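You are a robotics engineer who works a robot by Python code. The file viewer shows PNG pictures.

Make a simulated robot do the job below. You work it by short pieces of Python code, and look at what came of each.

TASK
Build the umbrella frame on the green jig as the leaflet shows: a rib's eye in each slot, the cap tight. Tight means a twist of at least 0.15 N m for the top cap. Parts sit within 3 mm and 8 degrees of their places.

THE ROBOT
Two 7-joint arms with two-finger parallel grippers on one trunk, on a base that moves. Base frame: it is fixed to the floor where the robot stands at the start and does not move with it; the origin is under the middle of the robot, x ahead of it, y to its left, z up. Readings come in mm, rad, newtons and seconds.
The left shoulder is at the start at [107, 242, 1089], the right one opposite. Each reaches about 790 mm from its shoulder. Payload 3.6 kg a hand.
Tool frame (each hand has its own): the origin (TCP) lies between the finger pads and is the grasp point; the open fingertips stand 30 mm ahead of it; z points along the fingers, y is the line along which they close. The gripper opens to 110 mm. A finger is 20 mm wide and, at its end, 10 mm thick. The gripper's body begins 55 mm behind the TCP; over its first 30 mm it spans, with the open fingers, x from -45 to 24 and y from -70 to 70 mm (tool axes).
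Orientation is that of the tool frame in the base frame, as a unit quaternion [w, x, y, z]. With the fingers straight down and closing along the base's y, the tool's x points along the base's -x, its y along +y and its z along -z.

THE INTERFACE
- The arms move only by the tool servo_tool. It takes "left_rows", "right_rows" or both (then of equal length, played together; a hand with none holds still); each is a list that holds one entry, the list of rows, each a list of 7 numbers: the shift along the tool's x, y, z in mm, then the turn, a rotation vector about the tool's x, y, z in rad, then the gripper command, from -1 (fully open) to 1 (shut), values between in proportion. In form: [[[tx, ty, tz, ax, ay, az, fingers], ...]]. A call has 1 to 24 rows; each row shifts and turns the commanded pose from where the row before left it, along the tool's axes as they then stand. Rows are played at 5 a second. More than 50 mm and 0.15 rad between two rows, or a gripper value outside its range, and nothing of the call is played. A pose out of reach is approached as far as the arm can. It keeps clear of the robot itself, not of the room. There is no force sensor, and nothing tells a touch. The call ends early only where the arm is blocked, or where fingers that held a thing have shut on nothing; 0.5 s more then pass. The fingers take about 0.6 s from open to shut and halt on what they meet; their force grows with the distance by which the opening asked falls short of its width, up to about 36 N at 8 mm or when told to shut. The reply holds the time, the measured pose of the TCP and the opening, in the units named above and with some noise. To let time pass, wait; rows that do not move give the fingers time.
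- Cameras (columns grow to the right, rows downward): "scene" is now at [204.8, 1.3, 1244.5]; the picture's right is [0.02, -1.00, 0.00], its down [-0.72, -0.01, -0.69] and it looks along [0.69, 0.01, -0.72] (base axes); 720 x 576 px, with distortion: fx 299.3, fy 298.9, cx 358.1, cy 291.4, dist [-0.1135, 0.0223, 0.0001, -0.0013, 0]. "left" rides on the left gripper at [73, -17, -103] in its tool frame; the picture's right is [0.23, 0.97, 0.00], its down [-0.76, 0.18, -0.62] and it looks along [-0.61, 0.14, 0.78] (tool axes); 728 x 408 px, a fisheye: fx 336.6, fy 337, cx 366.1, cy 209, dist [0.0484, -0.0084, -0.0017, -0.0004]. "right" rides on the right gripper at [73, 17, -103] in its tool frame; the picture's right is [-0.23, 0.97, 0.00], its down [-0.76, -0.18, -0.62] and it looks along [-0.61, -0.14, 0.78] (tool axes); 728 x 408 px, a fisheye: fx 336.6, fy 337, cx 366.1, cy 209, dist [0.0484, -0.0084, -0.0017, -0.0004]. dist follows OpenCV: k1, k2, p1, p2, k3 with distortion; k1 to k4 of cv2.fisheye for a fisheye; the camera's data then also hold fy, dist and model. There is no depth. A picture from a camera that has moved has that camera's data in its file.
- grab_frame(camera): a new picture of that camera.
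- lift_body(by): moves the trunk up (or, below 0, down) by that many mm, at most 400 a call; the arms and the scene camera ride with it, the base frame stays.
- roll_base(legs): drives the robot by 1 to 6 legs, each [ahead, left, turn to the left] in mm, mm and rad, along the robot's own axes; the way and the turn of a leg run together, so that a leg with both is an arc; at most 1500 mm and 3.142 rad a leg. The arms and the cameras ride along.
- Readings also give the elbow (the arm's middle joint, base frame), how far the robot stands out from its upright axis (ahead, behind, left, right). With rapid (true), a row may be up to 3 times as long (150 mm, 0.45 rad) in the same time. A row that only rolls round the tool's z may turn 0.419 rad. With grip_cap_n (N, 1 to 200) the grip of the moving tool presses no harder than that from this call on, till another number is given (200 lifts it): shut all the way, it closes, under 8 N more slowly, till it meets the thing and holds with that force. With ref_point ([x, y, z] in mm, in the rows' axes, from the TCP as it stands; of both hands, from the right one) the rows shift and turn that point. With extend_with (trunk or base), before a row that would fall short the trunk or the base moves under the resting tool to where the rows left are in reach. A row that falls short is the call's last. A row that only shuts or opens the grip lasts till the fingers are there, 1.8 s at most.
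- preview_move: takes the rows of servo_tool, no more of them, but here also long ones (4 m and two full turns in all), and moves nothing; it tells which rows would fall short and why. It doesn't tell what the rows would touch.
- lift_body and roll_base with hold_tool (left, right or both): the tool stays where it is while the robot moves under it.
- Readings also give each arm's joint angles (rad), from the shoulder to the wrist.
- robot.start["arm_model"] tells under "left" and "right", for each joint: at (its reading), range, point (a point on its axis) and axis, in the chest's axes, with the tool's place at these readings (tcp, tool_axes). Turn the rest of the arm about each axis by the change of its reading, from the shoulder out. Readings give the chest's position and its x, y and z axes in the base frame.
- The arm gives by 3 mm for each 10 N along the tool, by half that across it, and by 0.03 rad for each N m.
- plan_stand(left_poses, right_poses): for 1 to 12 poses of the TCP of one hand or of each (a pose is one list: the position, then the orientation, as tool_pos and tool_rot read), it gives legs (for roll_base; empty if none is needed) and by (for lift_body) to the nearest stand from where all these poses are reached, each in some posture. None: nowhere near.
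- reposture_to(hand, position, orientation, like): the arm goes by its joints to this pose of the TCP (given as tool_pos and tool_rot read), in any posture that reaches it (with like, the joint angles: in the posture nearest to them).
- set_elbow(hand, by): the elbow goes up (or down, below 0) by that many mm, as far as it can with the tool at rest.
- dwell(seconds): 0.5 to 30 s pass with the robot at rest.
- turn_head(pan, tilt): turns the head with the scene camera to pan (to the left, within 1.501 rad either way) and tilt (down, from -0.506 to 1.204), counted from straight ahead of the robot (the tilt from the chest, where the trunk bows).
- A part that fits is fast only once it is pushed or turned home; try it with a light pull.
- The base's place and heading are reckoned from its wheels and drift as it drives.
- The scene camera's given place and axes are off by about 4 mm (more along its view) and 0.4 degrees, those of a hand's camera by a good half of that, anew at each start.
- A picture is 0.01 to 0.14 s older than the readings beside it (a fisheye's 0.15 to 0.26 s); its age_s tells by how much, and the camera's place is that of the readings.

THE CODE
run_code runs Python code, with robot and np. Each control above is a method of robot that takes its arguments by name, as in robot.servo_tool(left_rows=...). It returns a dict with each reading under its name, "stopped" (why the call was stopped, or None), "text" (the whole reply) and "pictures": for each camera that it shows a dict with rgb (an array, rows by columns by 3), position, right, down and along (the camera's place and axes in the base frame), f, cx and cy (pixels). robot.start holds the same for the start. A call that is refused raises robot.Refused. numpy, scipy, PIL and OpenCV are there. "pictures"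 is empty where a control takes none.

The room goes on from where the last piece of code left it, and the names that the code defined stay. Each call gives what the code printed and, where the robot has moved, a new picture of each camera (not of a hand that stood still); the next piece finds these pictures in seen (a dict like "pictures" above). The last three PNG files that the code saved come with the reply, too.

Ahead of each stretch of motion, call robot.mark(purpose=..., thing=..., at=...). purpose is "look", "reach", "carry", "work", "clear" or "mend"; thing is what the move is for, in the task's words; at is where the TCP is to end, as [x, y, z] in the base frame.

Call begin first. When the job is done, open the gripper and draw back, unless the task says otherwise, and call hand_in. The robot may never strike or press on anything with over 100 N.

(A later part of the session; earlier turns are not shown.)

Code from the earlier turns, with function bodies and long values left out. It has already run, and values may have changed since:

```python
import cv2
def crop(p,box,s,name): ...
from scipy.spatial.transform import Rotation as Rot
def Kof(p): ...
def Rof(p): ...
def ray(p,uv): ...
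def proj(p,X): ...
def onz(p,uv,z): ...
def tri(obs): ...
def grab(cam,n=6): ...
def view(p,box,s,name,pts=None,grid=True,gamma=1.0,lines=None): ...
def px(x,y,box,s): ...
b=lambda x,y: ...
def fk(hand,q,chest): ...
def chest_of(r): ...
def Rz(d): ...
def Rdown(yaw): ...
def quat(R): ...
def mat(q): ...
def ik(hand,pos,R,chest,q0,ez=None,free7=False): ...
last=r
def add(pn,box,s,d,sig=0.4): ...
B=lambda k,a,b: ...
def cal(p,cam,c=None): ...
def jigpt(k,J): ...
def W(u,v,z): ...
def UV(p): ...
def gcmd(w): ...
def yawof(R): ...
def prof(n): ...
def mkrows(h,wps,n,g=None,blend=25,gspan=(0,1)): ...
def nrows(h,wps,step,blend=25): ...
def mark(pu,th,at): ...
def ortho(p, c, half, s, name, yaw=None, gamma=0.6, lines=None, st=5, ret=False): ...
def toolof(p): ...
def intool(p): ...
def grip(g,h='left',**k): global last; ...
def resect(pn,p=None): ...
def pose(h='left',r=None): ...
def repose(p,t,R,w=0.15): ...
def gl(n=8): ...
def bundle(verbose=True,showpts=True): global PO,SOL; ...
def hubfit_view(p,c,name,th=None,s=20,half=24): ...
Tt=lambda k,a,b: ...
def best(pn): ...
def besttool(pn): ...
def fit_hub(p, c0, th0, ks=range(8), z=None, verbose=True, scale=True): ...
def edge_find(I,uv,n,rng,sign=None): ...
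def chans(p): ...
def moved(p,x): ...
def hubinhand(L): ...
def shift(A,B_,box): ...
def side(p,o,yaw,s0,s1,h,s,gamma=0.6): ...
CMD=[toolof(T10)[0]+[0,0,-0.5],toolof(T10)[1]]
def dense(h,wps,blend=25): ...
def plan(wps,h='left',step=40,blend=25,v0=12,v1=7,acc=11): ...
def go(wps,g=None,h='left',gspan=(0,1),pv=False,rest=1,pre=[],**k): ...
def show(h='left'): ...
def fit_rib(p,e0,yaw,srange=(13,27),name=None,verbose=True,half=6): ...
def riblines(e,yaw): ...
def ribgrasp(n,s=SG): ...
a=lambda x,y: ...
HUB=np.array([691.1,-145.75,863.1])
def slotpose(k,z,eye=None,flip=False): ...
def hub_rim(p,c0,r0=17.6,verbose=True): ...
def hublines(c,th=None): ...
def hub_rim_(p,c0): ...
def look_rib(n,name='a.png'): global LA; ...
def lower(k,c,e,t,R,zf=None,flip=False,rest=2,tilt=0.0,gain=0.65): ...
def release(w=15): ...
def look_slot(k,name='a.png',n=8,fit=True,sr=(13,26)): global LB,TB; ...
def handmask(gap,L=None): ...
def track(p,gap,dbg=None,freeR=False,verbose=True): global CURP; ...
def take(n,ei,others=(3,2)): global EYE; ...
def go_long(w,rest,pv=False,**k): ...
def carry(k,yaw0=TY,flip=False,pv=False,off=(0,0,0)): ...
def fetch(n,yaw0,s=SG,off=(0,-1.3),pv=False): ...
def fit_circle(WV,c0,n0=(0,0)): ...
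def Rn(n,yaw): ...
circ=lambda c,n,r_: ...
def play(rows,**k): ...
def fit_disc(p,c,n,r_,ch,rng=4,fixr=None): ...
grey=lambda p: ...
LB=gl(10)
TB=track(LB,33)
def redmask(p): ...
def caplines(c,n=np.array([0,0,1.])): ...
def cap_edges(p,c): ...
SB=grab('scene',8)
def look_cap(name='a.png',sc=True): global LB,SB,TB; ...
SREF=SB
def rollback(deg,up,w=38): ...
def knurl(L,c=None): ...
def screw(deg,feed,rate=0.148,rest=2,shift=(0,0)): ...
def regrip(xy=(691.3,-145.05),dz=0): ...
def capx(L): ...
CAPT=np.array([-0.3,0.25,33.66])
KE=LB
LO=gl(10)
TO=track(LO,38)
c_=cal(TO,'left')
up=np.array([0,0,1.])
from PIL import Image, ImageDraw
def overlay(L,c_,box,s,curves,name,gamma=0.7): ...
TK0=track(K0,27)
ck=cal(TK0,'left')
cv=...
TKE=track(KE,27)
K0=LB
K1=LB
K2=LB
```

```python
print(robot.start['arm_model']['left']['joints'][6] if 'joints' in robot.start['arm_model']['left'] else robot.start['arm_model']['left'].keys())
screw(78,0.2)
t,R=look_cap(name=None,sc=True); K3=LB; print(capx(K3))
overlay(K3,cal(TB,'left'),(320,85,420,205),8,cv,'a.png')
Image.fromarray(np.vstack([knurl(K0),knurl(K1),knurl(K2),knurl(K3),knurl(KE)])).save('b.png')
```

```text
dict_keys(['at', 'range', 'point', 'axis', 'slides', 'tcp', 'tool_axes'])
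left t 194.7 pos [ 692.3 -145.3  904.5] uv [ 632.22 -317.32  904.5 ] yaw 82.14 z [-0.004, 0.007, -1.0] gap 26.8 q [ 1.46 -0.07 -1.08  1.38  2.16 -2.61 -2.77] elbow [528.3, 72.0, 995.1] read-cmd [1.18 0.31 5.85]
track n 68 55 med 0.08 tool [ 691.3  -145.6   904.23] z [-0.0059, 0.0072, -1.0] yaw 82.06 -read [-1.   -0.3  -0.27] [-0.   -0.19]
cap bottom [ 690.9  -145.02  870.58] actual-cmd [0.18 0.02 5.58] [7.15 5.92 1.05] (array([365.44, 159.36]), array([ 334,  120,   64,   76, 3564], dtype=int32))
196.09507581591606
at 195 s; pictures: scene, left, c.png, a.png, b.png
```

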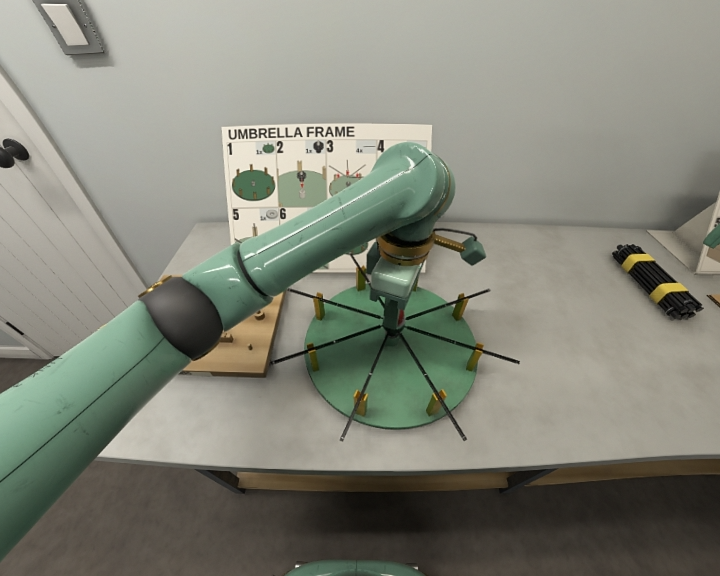

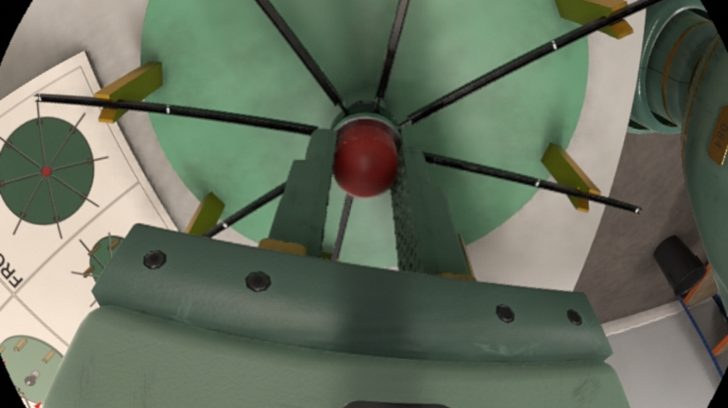

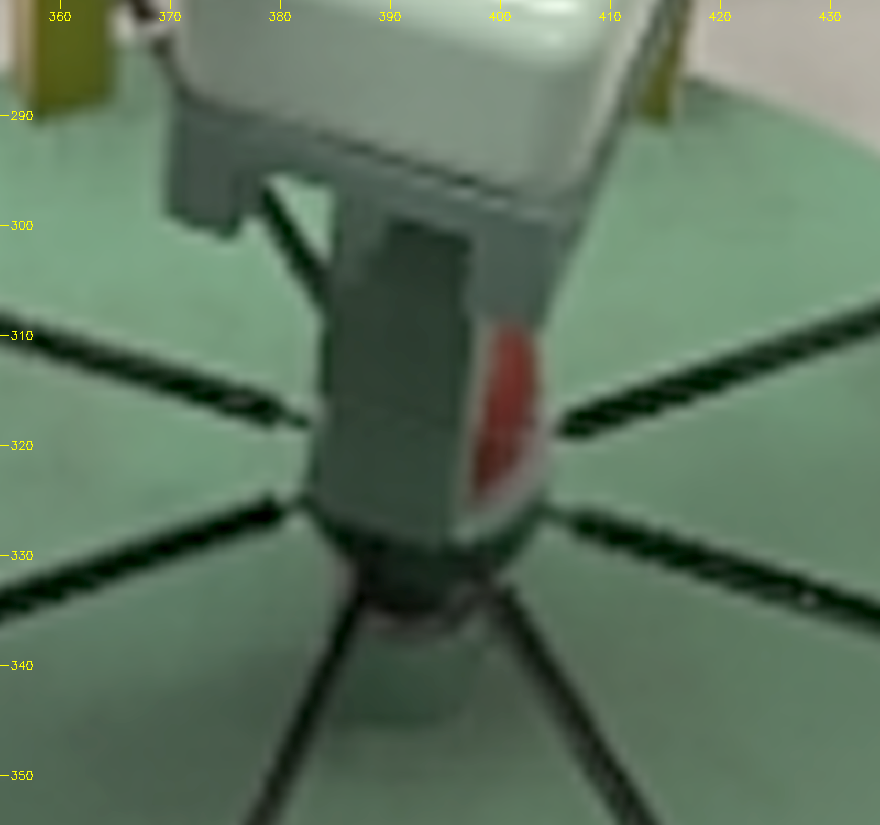

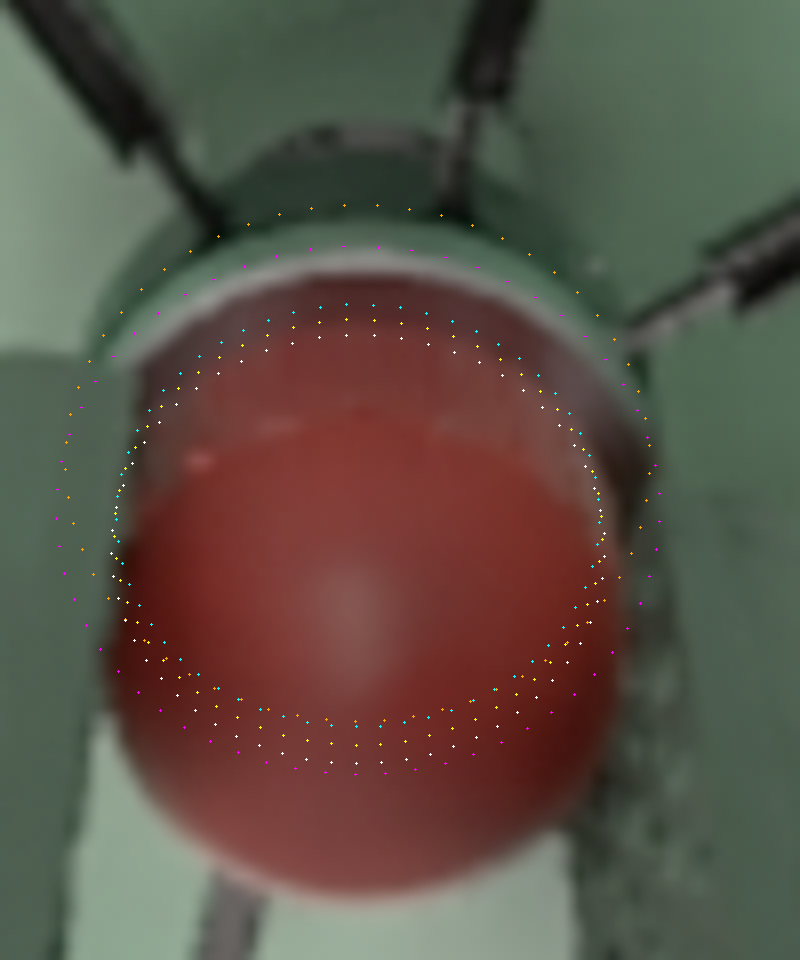

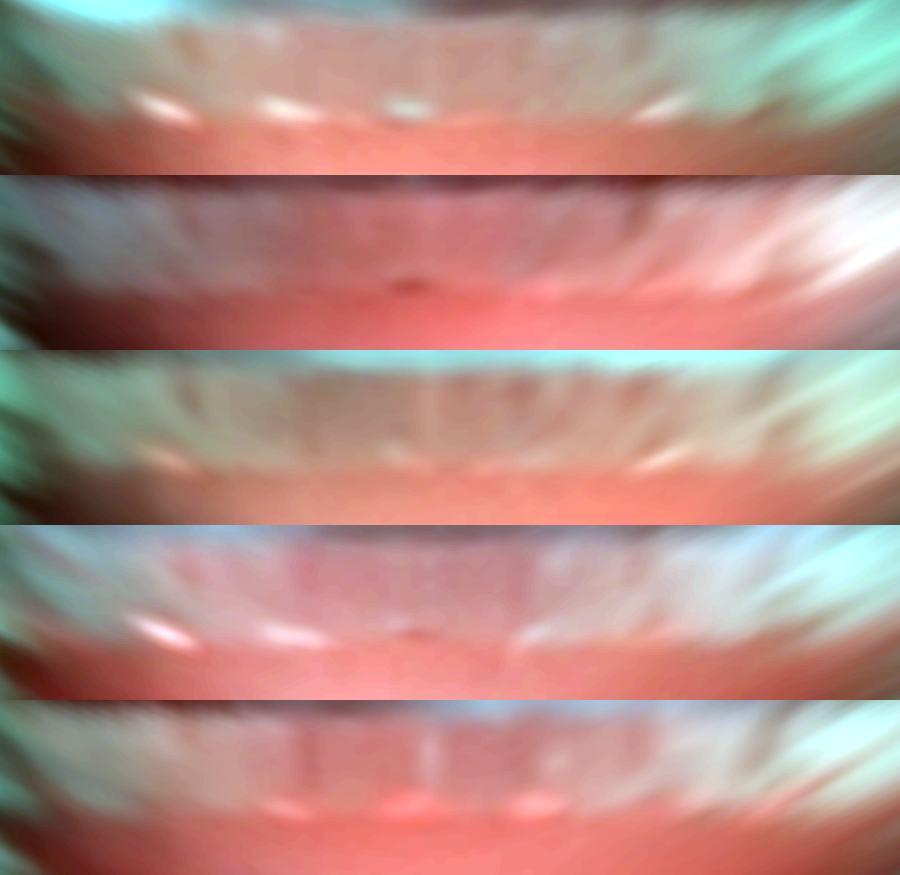

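```python
rollback(348,0)
LO2=gl(10); TO2=track(LO2,38); print(toolof(TO2)[0]-CMD[0],capx(LO2))
overlay(LO,cal(TO,'left'),(320,85,420,205),8,cv,'a.png')
overlay(LO2,cal(TO2,'left'),(320,85,420,205),8,cv,'b.png')
```

```text
left t 198.9 pos [ 691.8 -144.2  904.1] uv [ 632.01 -316.13  904.1 ] yaw 70.21 z [0.003, 0.007, -1.0] gap 38.0 q [ 2.26 -0.1  -2.14  1.39  2.54 -1.32  2.57] elbow [519.5, 58.8, 1209.1] read-cmd [0.68 1.41 5.45]
track n 76 52 med 0.09 tool [ 691.06 -145.63  905.04] z [0.0034, 0.0088, -1.0] yaw 70.25 -read [-0.74 -1.43  0.94] [ 0.   -0.32]
[-0.07 -0.02  6.39] 195.28653714060783
at 199 s; pictures: scene, left, a.png, b.png
```

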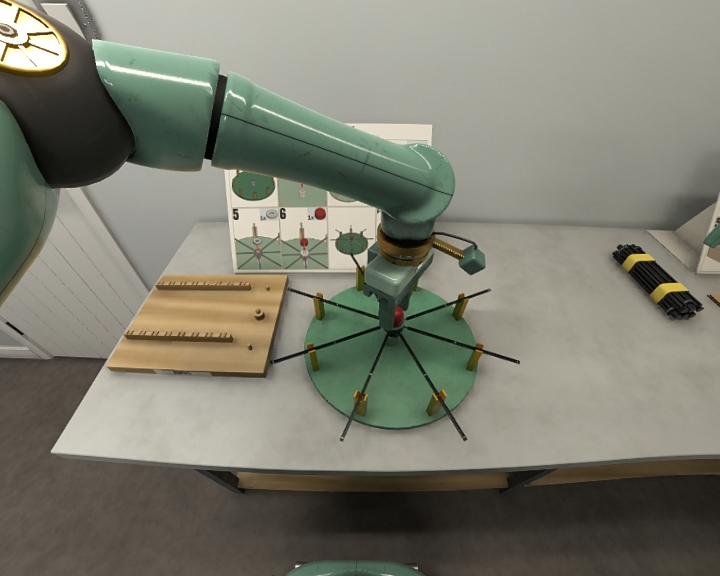

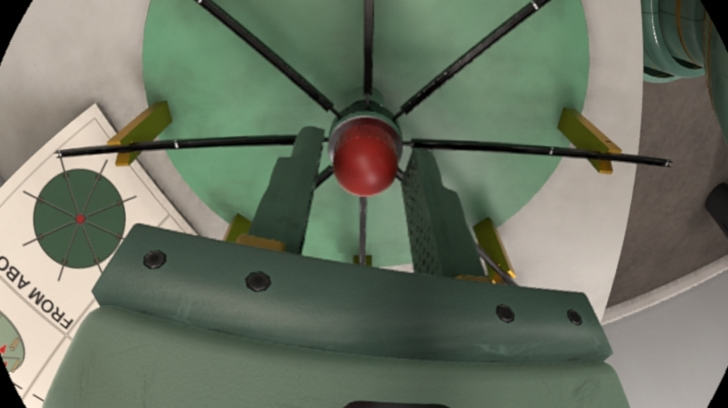

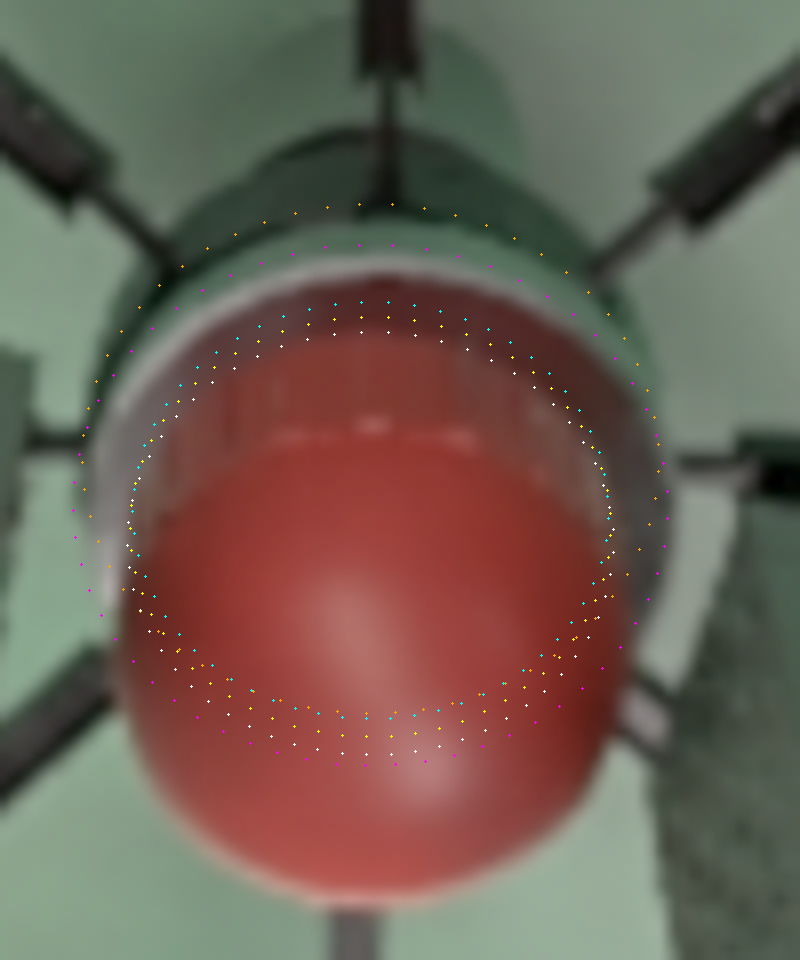

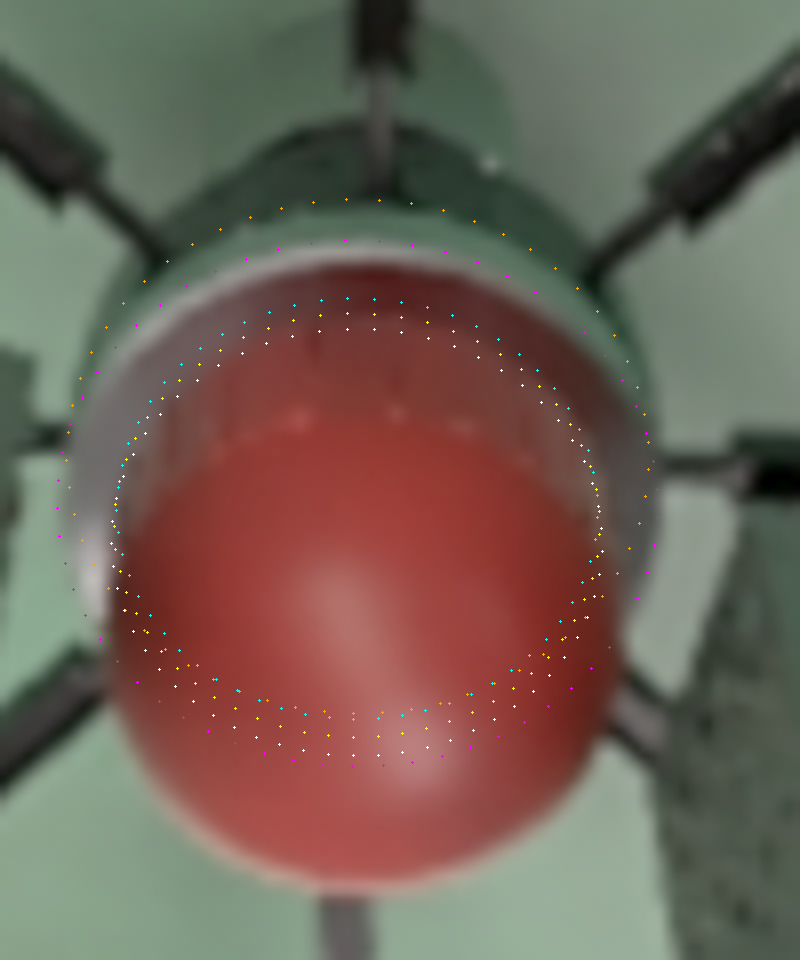

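```python
regrip(xy=(691.4,-145.4),dz=-2.4)
t,R=look_cap(name=None,sc=False); K0=LB; print(capx(K0))
screw(81,0.3,shift=(-0.15,-0.3))
t,R=look_cap(name=None,sc=True); K1=LB; print(capx(K1))
overlay(K1,cal(TB,'left'),(320,85,420,205),8,cv,'a.png')
Image.fromarray(np.vstack([knurl(K0),knurl(K1)])).save('b.png')
```

```text
left t 200.2 pos [ 692.  -144.5  902.6] uv [ 632.13 -316.47  902.6 ] yaw 70.21 z [0.006, 0.002, -1.0] gap 27.1 q [ 2.25 -0.1  -2.14  1.4   2.53 -1.31  2.57] elbow [520.6, 60.0, 1205.1] read-cmd [0.6  0.9  6.35]
track n 77 48 med 0.09 tool [ 691.48 -145.54  902.14] z [0.0038, 0.0093, -0.9999] yaw 70.04 -read [-0.52 -1.04 -0.46] [ 0.   -0.25]
cap bottom [ 691.48 -144.86  868.49] actual-cmd [ 0.08 -0.14  5.89] [ 9.29 -3.78  0.68] (array([365.44, 160.29]), array([ 334,  122,   64,   76, 3655], dtype=int32))
198.491723716259
left t 202.8 pos [ 691.8 -144.7  902.7] uv [ 631.89 -316.62  902.7 ] yaw -10.78 z [-0.004, 0.0, -1.0] gap 26.4 q [ 2.03 -0.01 -1.84  1.38  2.32 -1.62  1.37] elbow [533.7, 89.1, 1148.9] read-cmd [1.02 0.82 6.75]
track n 71 54 med 0.10 tool [ 691.45 -145.99  902.13] z [-0.0024, 0.001, -1.0] yaw -10.94 -read [-0.35 -1.29 -0.57] [ 0.   -0.24]
cap bottom [ 691.72 -145.77  868.47] actual-cmd [ 0.68 -0.47  6.18] [0.98 2.37 0.98] (array([365.47, 158.55]), array([ 335,  121,   60,   76, 3271], dtype=int32))
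197.7165446281433
at 203 s; pictures: scene, left, c.png, a.png, b.png
```

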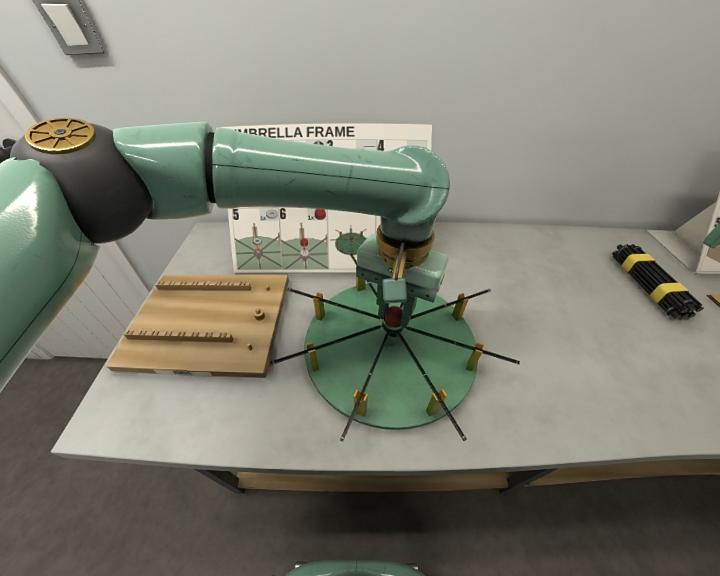

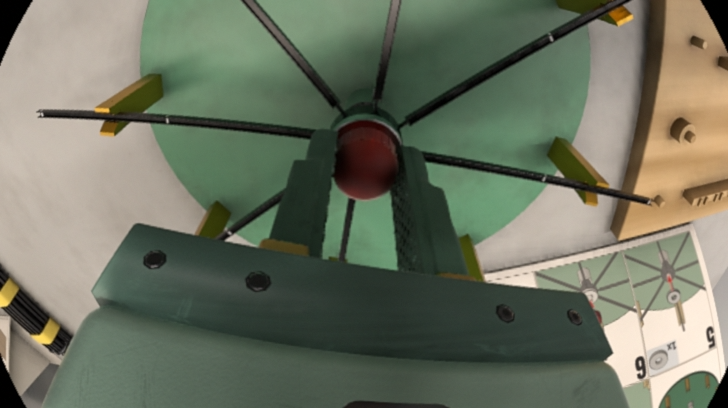

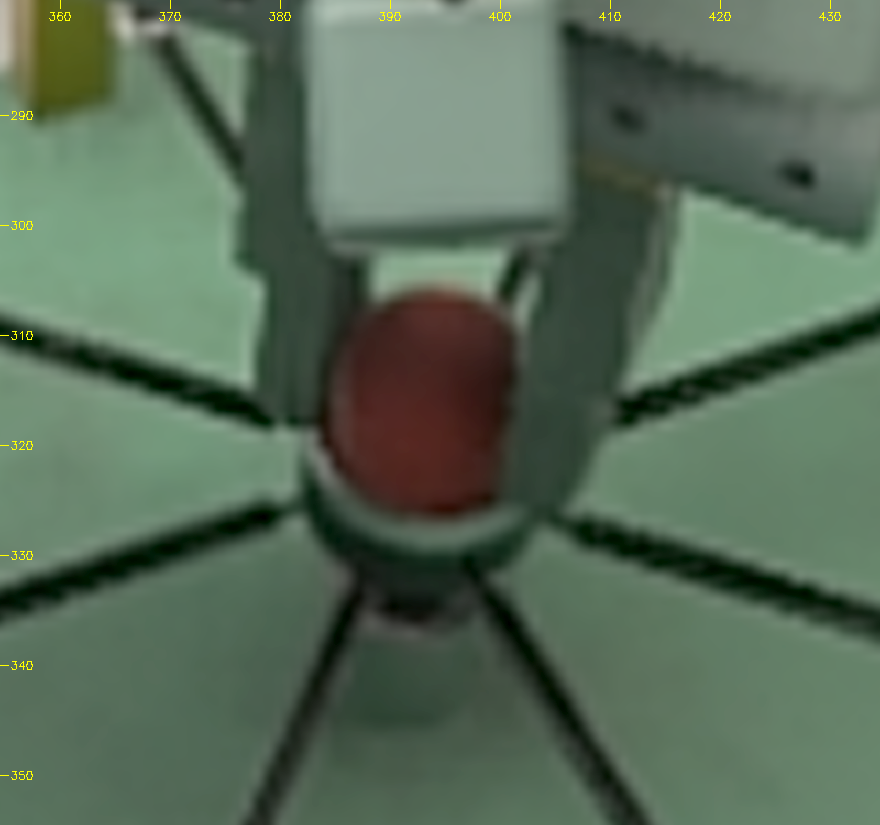

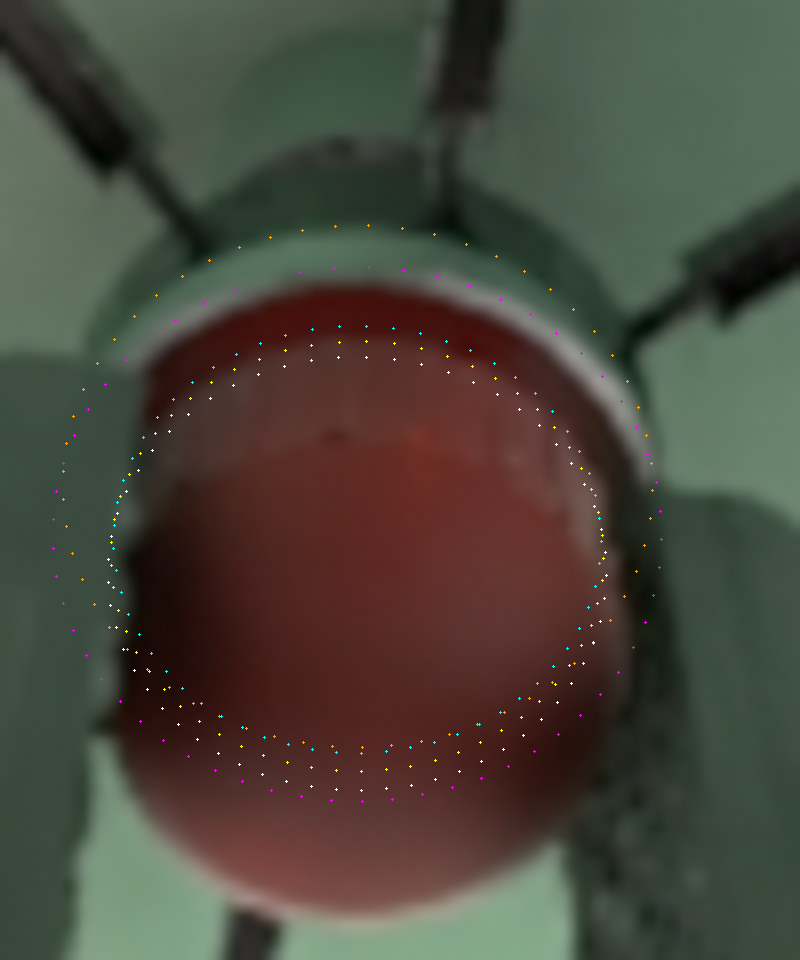

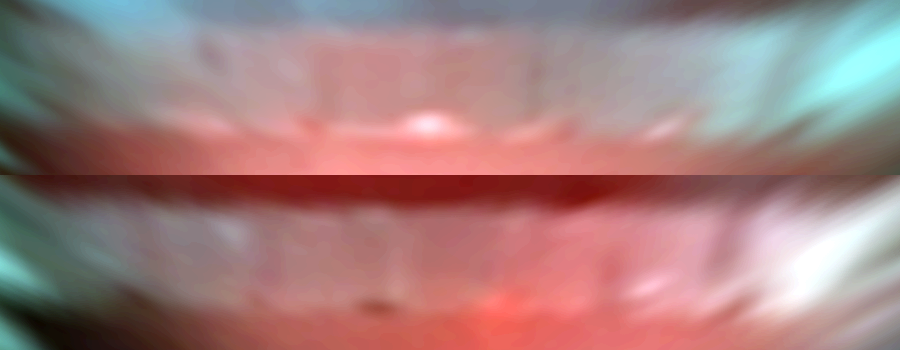

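```python
a=np.radians(14)/2; dR=Rot.from_rotvec([0,0,a]).as_matrix(); d=np.r_[CAPT[:2],0]-dR@np.r_[CAPT[:2],0]
y0=yawof(pose('left')[1]); S1=SB
play({'left':[[0,0,0,0,0,0,1]]+[[*d,0,0,a,1]]*2},grip_cap_n=200); show()
print('turned',y0-yawof(pose('left')[1]), 'cmd yaw',yawof(CMD[1])); print(last['text'][:900])
t,R=look_cap(name=None,sc=True); K2=LB; print(capx(K2))
overlay(K2,cal(TB,'left'),(320,85,420,205),8,cv,'a.png')
Image.fromarray(np.vstack([knurl(K3),knurl(K0),knurl(K1),knurl(K2)])).save('b.png')
```

```text
left t 203.8 pos [ 691.7 -144.9  902.6] uv [ 631.74 -316.78  902.6 ] yaw -24.24 z [0.001, 0.004, -1.0] gap 26.2 q [ 2.    0.   -1.79  1.39  2.29 -1.67  1.17] elbow [537.2, 94.6, 1140.8] read-cmd [0.96 0.53 6.65]
turned 13.454730758306761 cmd yaw -24.9999999999998
time_s: 203.8
left_tool_pos: [691.7, -144.9, 902.6]
left_tool_rot: [0.0, 0.21, 0.978, 0.002]
left_finger_gap: 26.2
left_joint angles: [1.995, 0.003, -1.792, 1.388, 2.292, -1.667, 1.173]
left_elbow: [537.2, 94.6, 1140.8]
right_tool_pos: [649.2, -499.3, 1119.1]
right_tool_rot: [0.0, 0.341, 0.94, 0.0]
right_finger_gap: 110.2
right_joint angles: [2.904, 1.311, -2.037, 1.976, -2.211, 2.681, -2.615]
right_elbow: [483.2, -697.6, 1174.4]
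left joints allow a turn about the tool's z of: [4.712, -2.269]
trunk travel left (down, up): [-207.0, 556.0]
robot x, y, heading: [186.5, -217.7, 0.254]
stands out: [561.0, 327.0, 299.0, 607.0]
chest position: [271.7, -195.1, 1093.3]
chest axes: [[0.9392, 0.2414, -0.2441], [-0.2489, 0.9685, 0.0001], [0.2364, 0.0606, 0.9698]]
head pan, tilt: [0.016, 0.805]
track n 75 49 med 0.08 tool [ 691.49 -146.14  902.03] z [-0.0028, 0.0029, -1.0] yaw -22.95 -read [-0.21 -1.24 -0.57] [-0.   -0.31]
cap bottom [ 691.77 -145.94  868.37] actual-cmd [ 0.75 -0.71  6.08] [ 2.9   2.74 35.78] (array([365.56, 159.49]), array([ 336,  121,   59,   76, 3466], dtype=int32))
198.14889152348042
at 204 s; pictures: scene, left, c.png, a.png, b.png
```

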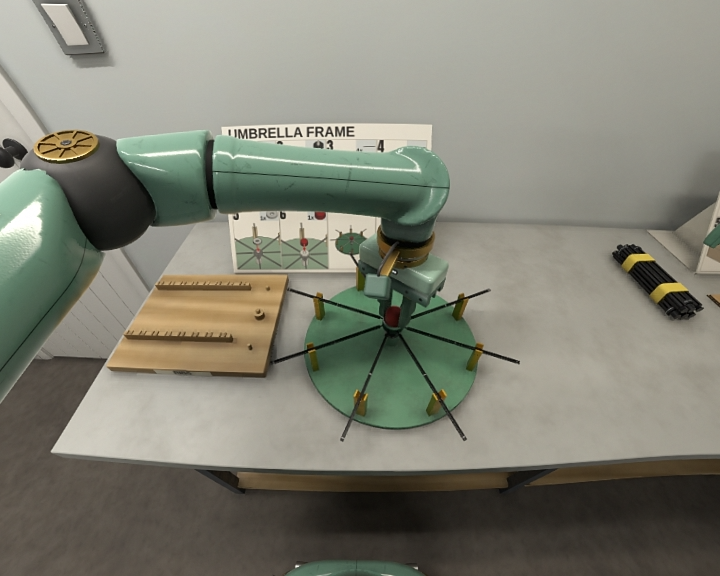

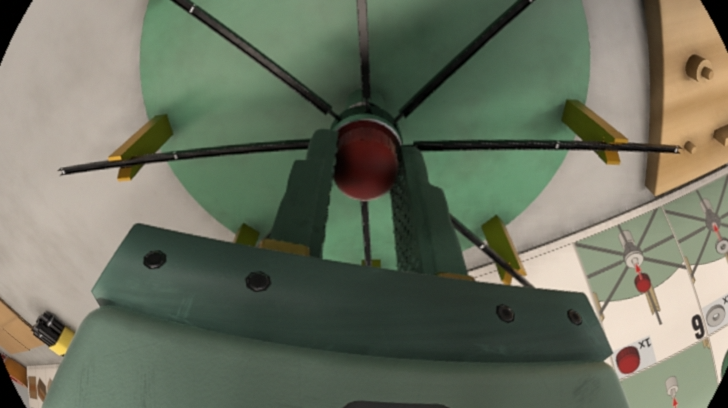

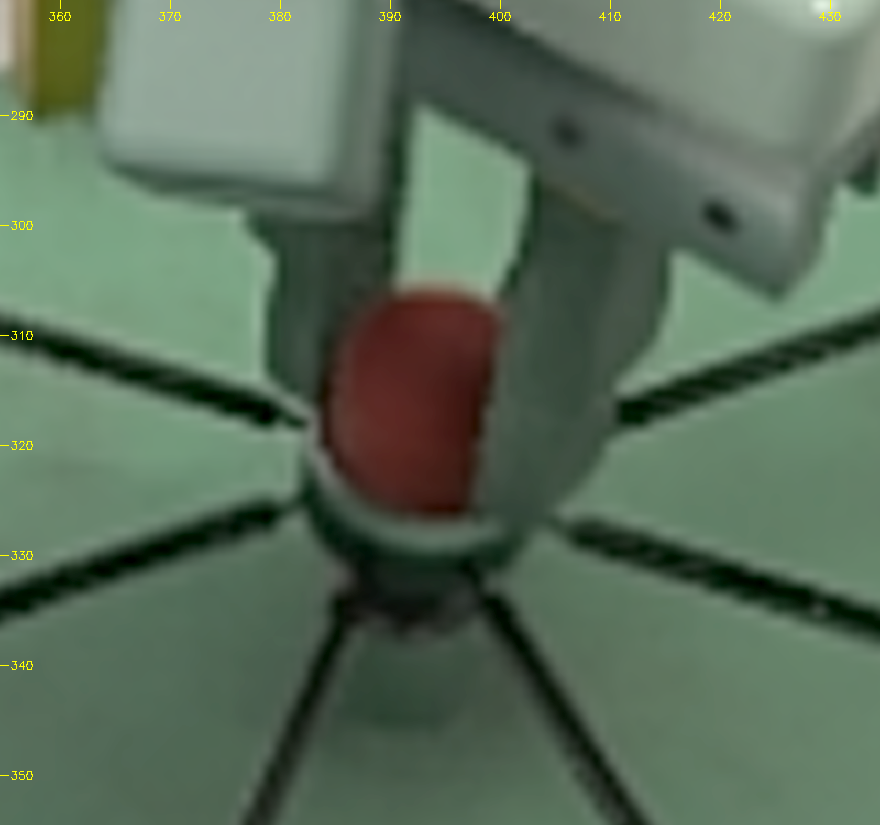

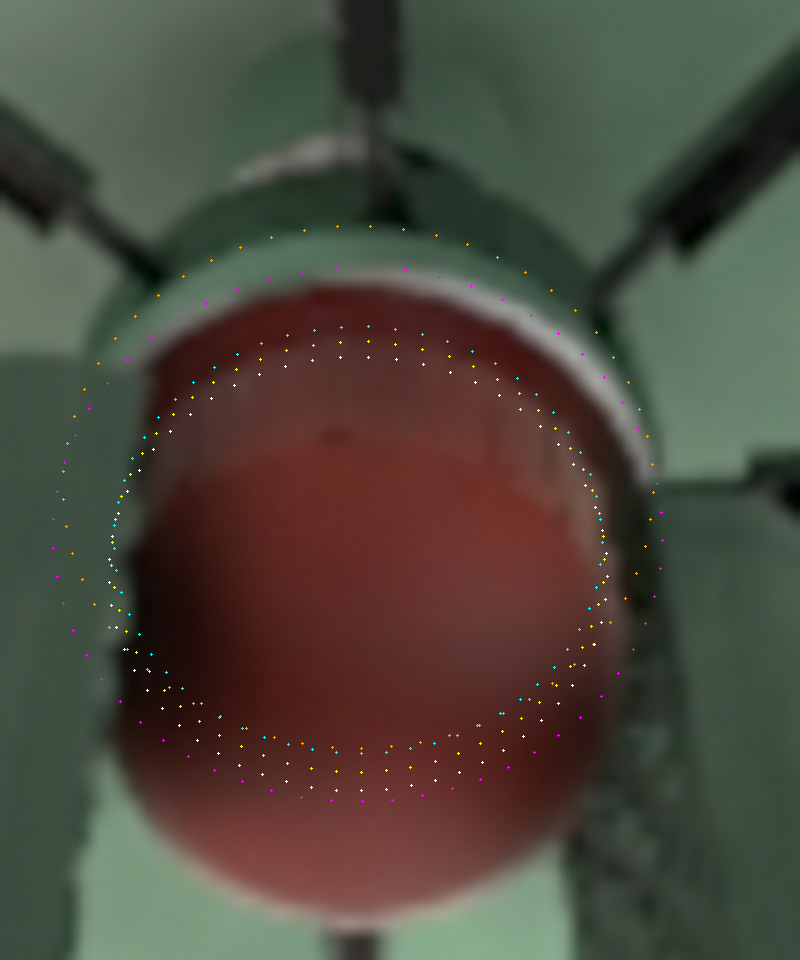

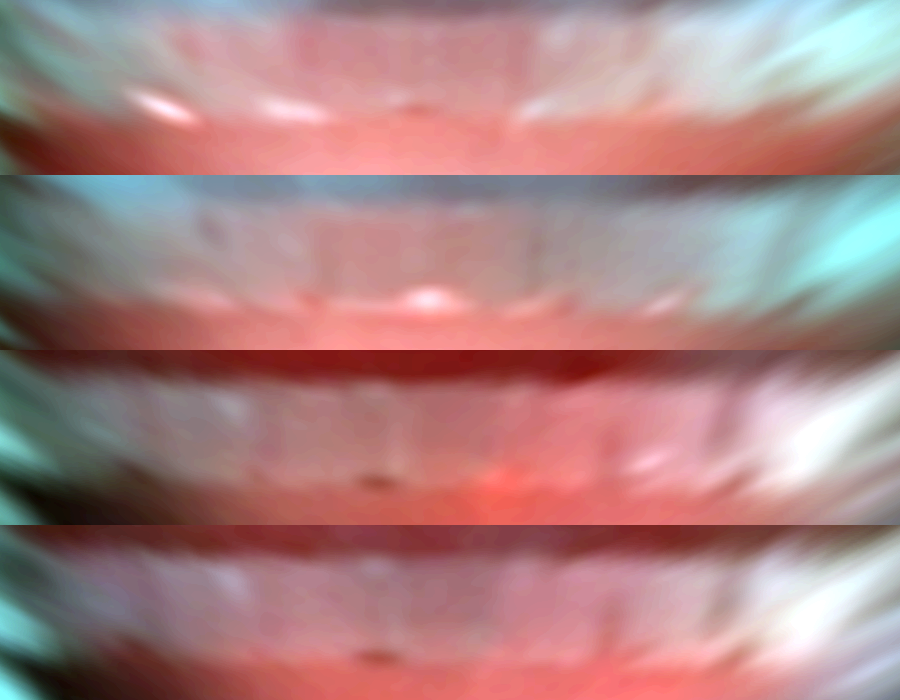

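```python
import time
time.sleep(0.5)
t,R=look_cap(name=None,sc=False); K2=LB
r=robot.grab_frame(camera='left'); print(r['text'][:400]); print([k for k in r.keys()])
for box in [(300,280,345,325),(445,285,480,325),(345,380,380,420),(420,380,455,420)]:
    print(box, shift(SREF,SB,box))
```

```text
track n 75 49 med 0.09 tool [ 691.48 -146.18  902.01] z [-0.0027, 0.003, -1.0] yaw -22.94 -read [-0.22 -1.28 -0.59] [-0.   -0.31]
cap bottom [ 691.76 -145.96  868.35] actual-cmd [ 0.74 -0.74  6.06] [ 3.01  2.64 35.87] (array([365.57, 159.5 ]), array([ 336,  121,   59,   76, 3470], dtype=int32))
taken
['stopped', 'text', 'taken', 'pictures']
(300, 280, 345, 325) [-0.2  -0.17]
(445, 285, 480, 325) [-0.1   0.25]
(345, 380, 380, 420) [-0.41  0.13]
(420, 380, 455, 420) [-0.28  0.32]
at 204 s; pictures: none, as the robot has not moved
```

```python
for nm,box in [('forkTL',(308,286,332,324)),('forkTR',(450,288,472,324)),('forkL',(303,340,323,375)),('forkR',(462,340,486,374)),('forkBL',(350,384,372,420)),('forkBR',(424,384,450,420)),('tray',(110,335,200,385)),('bundle',(605,238,705,325)),('edge',(200,455,600,495))]:
    print(nm, shift(S1,SB,box), shift(SREF,SB,box))
print(r['pictures']['left'].get('age_s'), r['taken'])
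view(S1,(270,250,530,450),4,'a.png'); view(SB,(270,250,530,450),4,'b.png')
```

```text
forkTL [0.03 0.01] [-0.2  -0.15]
forkTR [-0.02 -0.01] [-0.12  0.24]
forkL [ 0.   -0.01] [-0.26 -0.07]
forkR [-0.02 -0.03] [-0.13  0.21]
forkBL [ 0.01 -0.02] [-0.31 -0.04]
forkBR [-0.01 -0.01] [-0.23  0.32]
tray [-0.04  0.01] [-0.41  0.02]
bundle [-0.03 -0.02] [ 0.25 -0.17]
edge [-0.03  0.01] [0.01 0.19]
0.156
at 204 s; pictures: a.png, b.png
```

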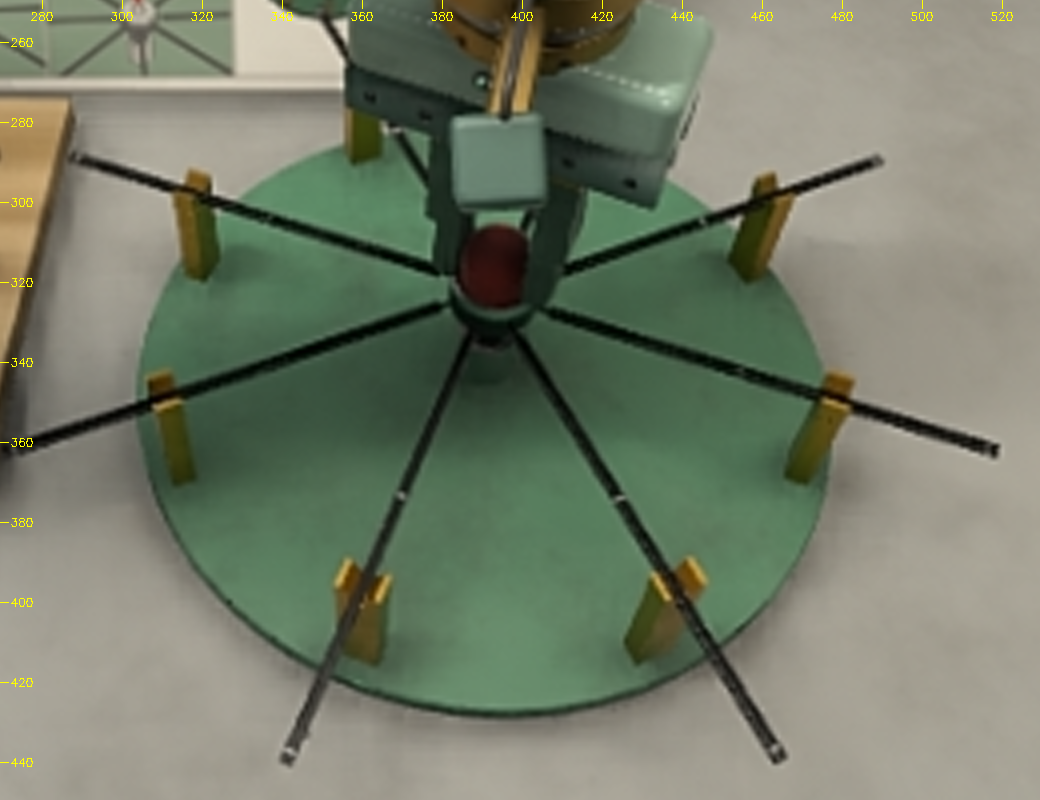

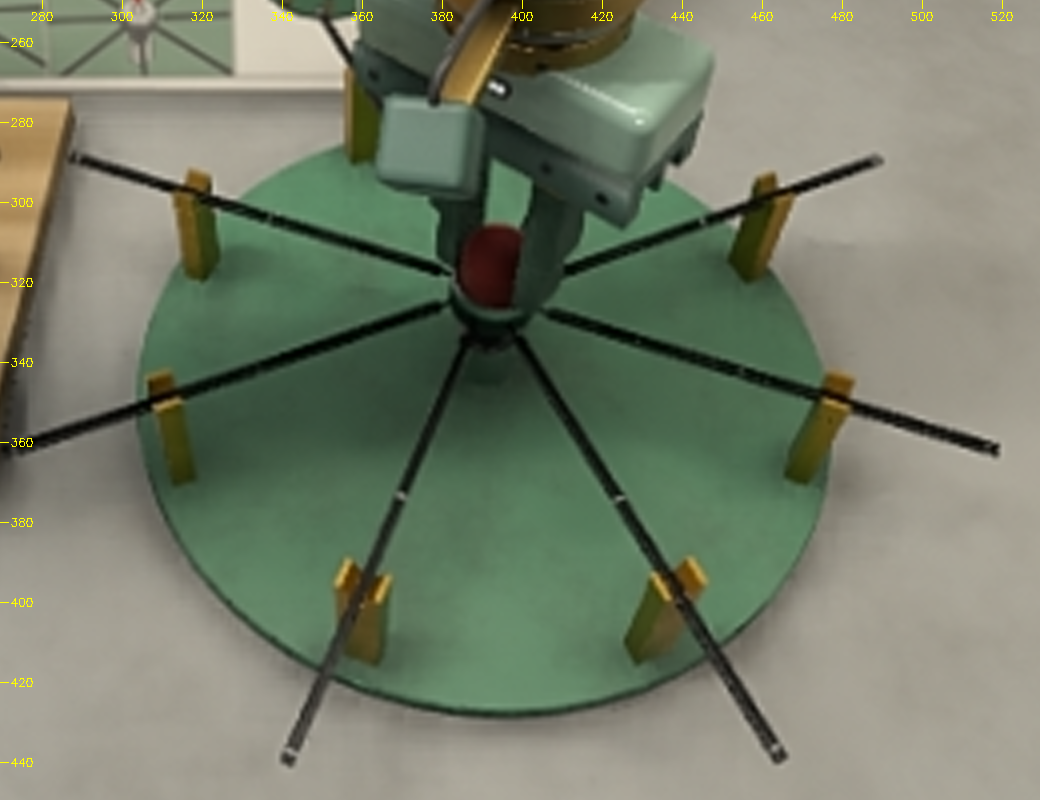

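```python
def polar(L,gap=27,z=860.5,r0=15,r1=60):
    T=track(L,gap); c=cal(T,'left'); t,R=toolof(T)
    camd=R@np.array([73,-17,0.]); a0=np.degrees(np.arctan2(camd[1],camd[0]))
    A=np.arange(-110,110,0.2); base=np.round((a0-PH)/45)*45+PH
    a,r=np.meshgrid(np.radians(base+A),np.arange(r0,r1,0.2))
    X=np.c_[HUB[0]+(r*np.cos(a)).ravel(),HUB[1]+(r*np.sin(a)).ravel(),np.full(a.size,z)]
    uv=proj(c,X).reshape(*a.shape,2).astype(np.float32)
    o=cv2.remap(L['rgb'],uv[...,0],uv[...,1],cv2.INTER_CUBIC).astype(np.float32)
    o=(255*(o.clip(0,255)/255)**0.7).astype(np.uint8)
    for k in (-90,-45,0,45,90): o[::6,int(round((k+110)/0.2))]=[255,255,0]
    return o
# rib direction seen straight ahead in LO2
t,R=toolof(TO2); camd=R@np.array([73,-17,0.]); PH=np.degrees(np.arctan2(camd[1],camd[0])); print(PH)
Image.fromarray(np.vstack([polar(LO,38),polar(K3),polar(LO2,38),polar(K1),polar(K2)])).save('a.png')
```

```text
-96.63732426454641
track n 76 49 med 0.10 tool [ 691.75 -146.52  906.47] z [0.0028, 0.0064, -1.0] yaw 70.18 -read [-1.25 -2.02  0.27] [ 0.   -0.34]
track n 68 55 med 0.08 tool [ 691.3  -145.6   904.23] z [-0.0059, 0.0072, -1.0] yaw 82.06 -read [-1.   -0.3  -0.27] [-0.   -0.19]
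track n 76 52 med 0.09 tool [ 691.06 -145.63  905.04] z [0.0034, 0.0088, -1.0] yaw 70.25 -read [-0.74 -1.43  0.94] [ 0.   -0.32]
track n 71 54 med 0.10 tool [ 691.45 -145.99  902.13] z [-0.0024, 0.001, -1.0] yaw -10.94 -read [-0.35 -1.29 -0.57] [ 0.   -0.24]
track n 75 49 med 0.09 tool [ 691.48 -146.18  902.01] z [-0.0027, 0.003, -1.0] yaw -22.94 -read [-0.22 -1.28 -0.59] [-0.   -0.31]
at 204 s; pictures: a.png
```

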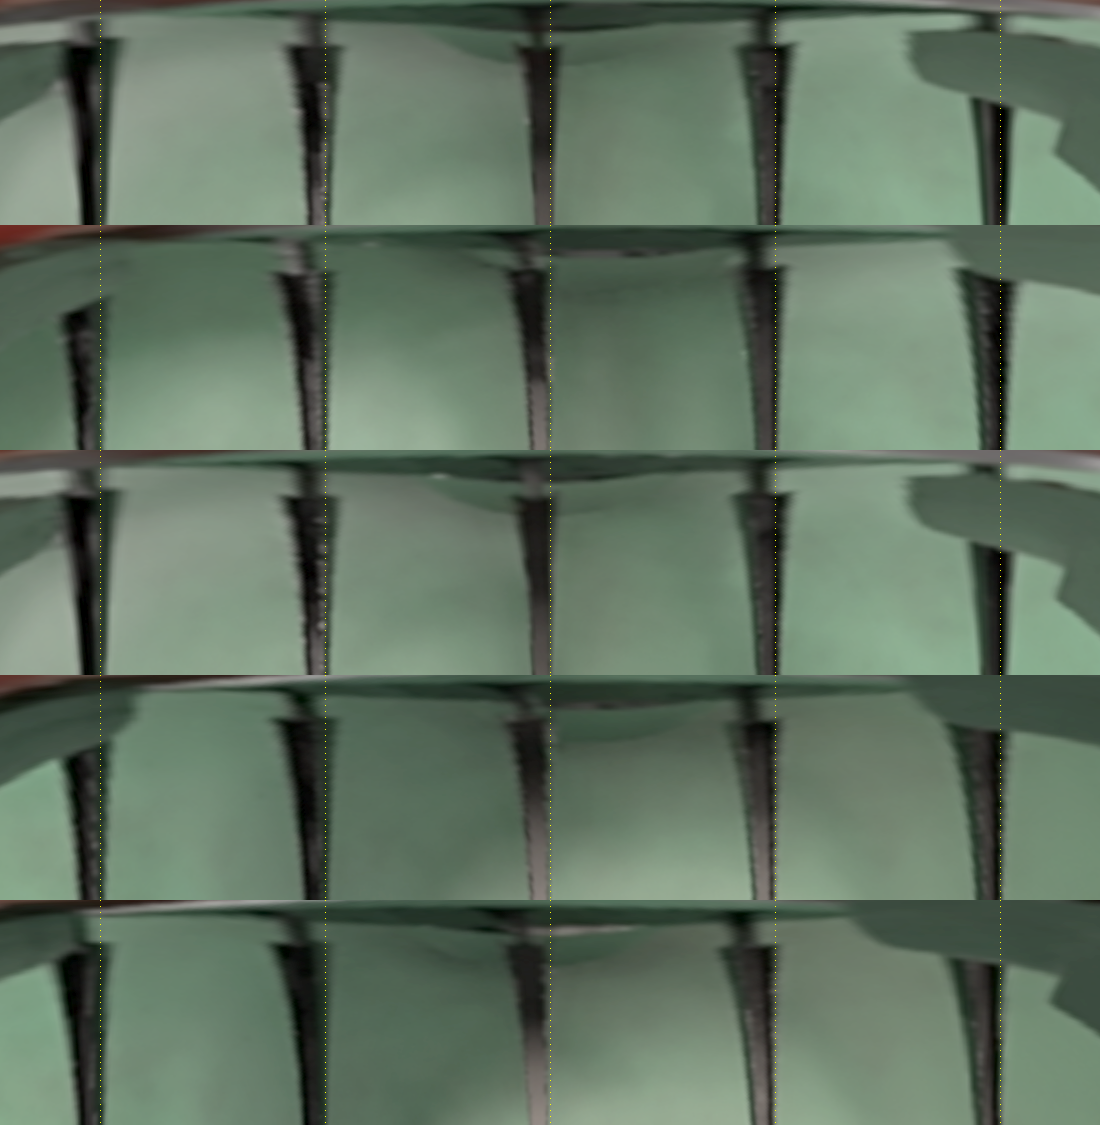

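```python
last=robot.dwell(seconds=0.5); show()
t,R=look_cap(name=None,sc=False); K2b=LB
Image.fromarray(np.vstack([polar(K1),polar(K2),polar(K2b)])).save('a.png')
Image.fromarray(np.vstack([knurl(K1),knurl(K2),knurl(K2b)])).save('b.png')
```

```text
left t 204.3 pos [ 691.8 -144.9  902.5] uv [ 631.83 -316.81  902.5 ] yaw -24.35 z [-0.002, 0.002, -1.0] gap 26.2 q [ 2.    0.   -1.79  1.39  2.29 -1.67  1.17] elbow [537.2, 94.6, 1140.8] read-cmd [1.06 0.53 6.55]
track n 72 54 med 0.09 tool [ 691.51 -146.18  902.  ] z [0.0001, 0.003, -1.0] yaw -24.37 -read [-0.29 -1.28 -0.5 ] [ 0.   -0.26]
cap bottom [ 691.89 -145.98  868.34] actual-cmd [ 0.77 -0.75  6.05] [ 2.97 -0.11 10.99] (array([365.61, 159.6 ]), array([ 336,  121,   59,   76, 3458], dtype=int32))
track n 71 54 med 0.10 tool [ 691.45 -145.99  902.13] z [-0.0024, 0.001, -1.0] yaw -10.94 -read [-0.35 -1.29 -0.57] [ 0.   -0.24]
track n 75 49 med 0.09 tool [ 691.48 -146.18  902.01] z [-0.0027, 0.003, -1.0] yaw -22.94 -read [-0.22 -1.28 -0.59] [-0.   -0.31]
track n 72 54 med 0.09 tool [ 691.51 -146.18  902.  ] z [0.0001, 0.003, -1.0] yaw -24.37 -read [-0.29 -1.28 -0.5 ] [ 0.   -0.26]
at 204 s; pictures: scene, a.png, b.png
```

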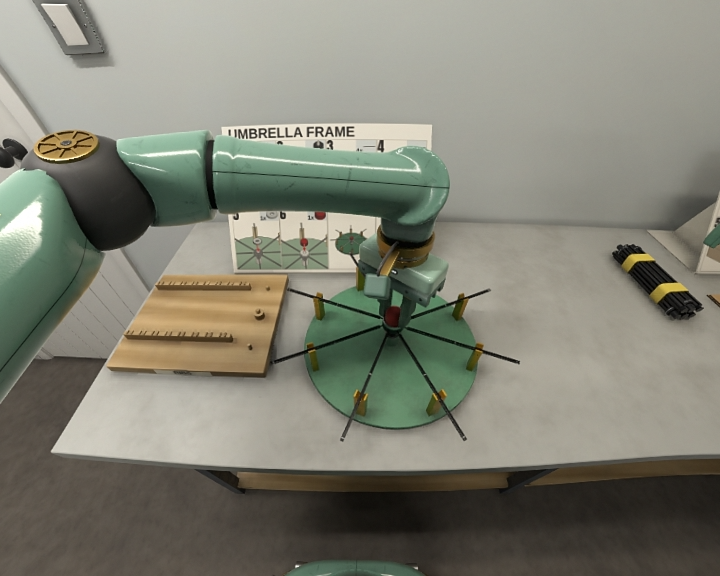

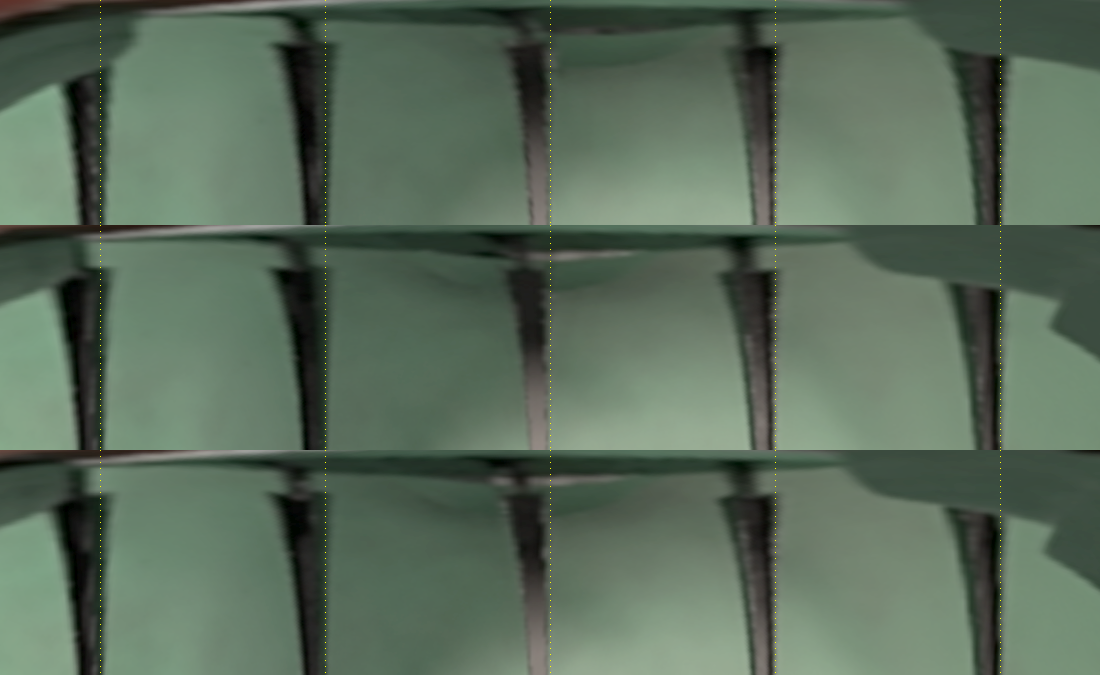

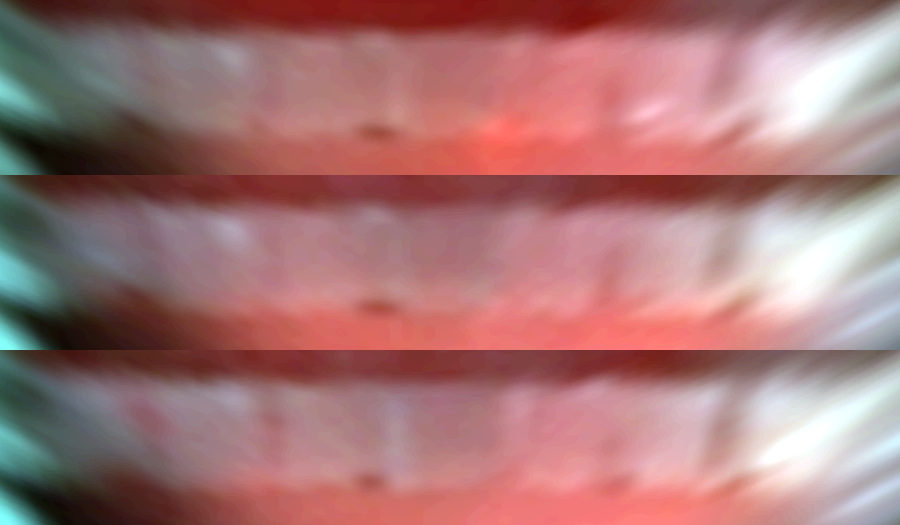

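```python
mark('clear','let go of the tight top cap',[691.5,-145,902.5])
g=gcmd(46); play({'left':[[0,0,0,0,0,0,g]]*2}); show()
LF=gl(10); TF=track(LF,46); t2,R2=toolof(TF)
print('spring-back mrad',1000*Rot.from_matrix(R2@R.T).as_rotvec(), 'vs cmd',1000*Rot.from_matrix(R2@CMD[1].T).as_rotvec())
overlay(LF,cal(TF,'left'),(320,85,420,205),8,cv,'b.png')
Image.fromarray(np.vstack([polar(K2b),polar(LF,46),polar(LO,38)])).save('a.png')
```

```text
left t 205.0 pos [ 692.8 -145.8  902.2] uv [ 632.57 -317.94  902.2 ] yaw -24.82 z [-0.001, 0.004, -1.0] gap 46.4 q [ 1.99  0.   -1.79  1.38  2.29 -1.67  1.16] elbow [531.6, 93.7, 1135.8] read-cmd [ 2.06 -0.37  6.25]
track n 70 51 med 0.10 tool [ 691.74 -146.54  901.8 ] z [-0.0006, 0.0033, -1.0] yaw -24.85 -read [-1.06 -0.74 -0.4 ] [ 0.  -0.3]
spring-back mrad [ 0.37  0.74 -8.41] vs cmd [3.35 0.62 2.57]
track n 72 54 med 0.09 tool [ 691.51 -146.18  902.  ] z [0.0001, 0.003, -1.0] yaw -24.37 -read [-0.29 -1.28 -0.5 ] [ 0.   -0.26]
track n 70 51 med 0.10 tool [ 691.74 -146.54  901.8 ] z [-0.0006, 0.0033, -1.0] yaw -24.85 -read [-1.06 -0.74 -0.4 ] [ 0.  -0.3]
track n 76 49 med 0.10 tool [ 691.75 -146.52  906.47] z [0.0028, 0.0064, -1.0] yaw 70.18 -read [-1.25 -2.02  0.27] [ 0.   -0.34]
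at 205 s; pictures: scene, left, b.png, a.png
```

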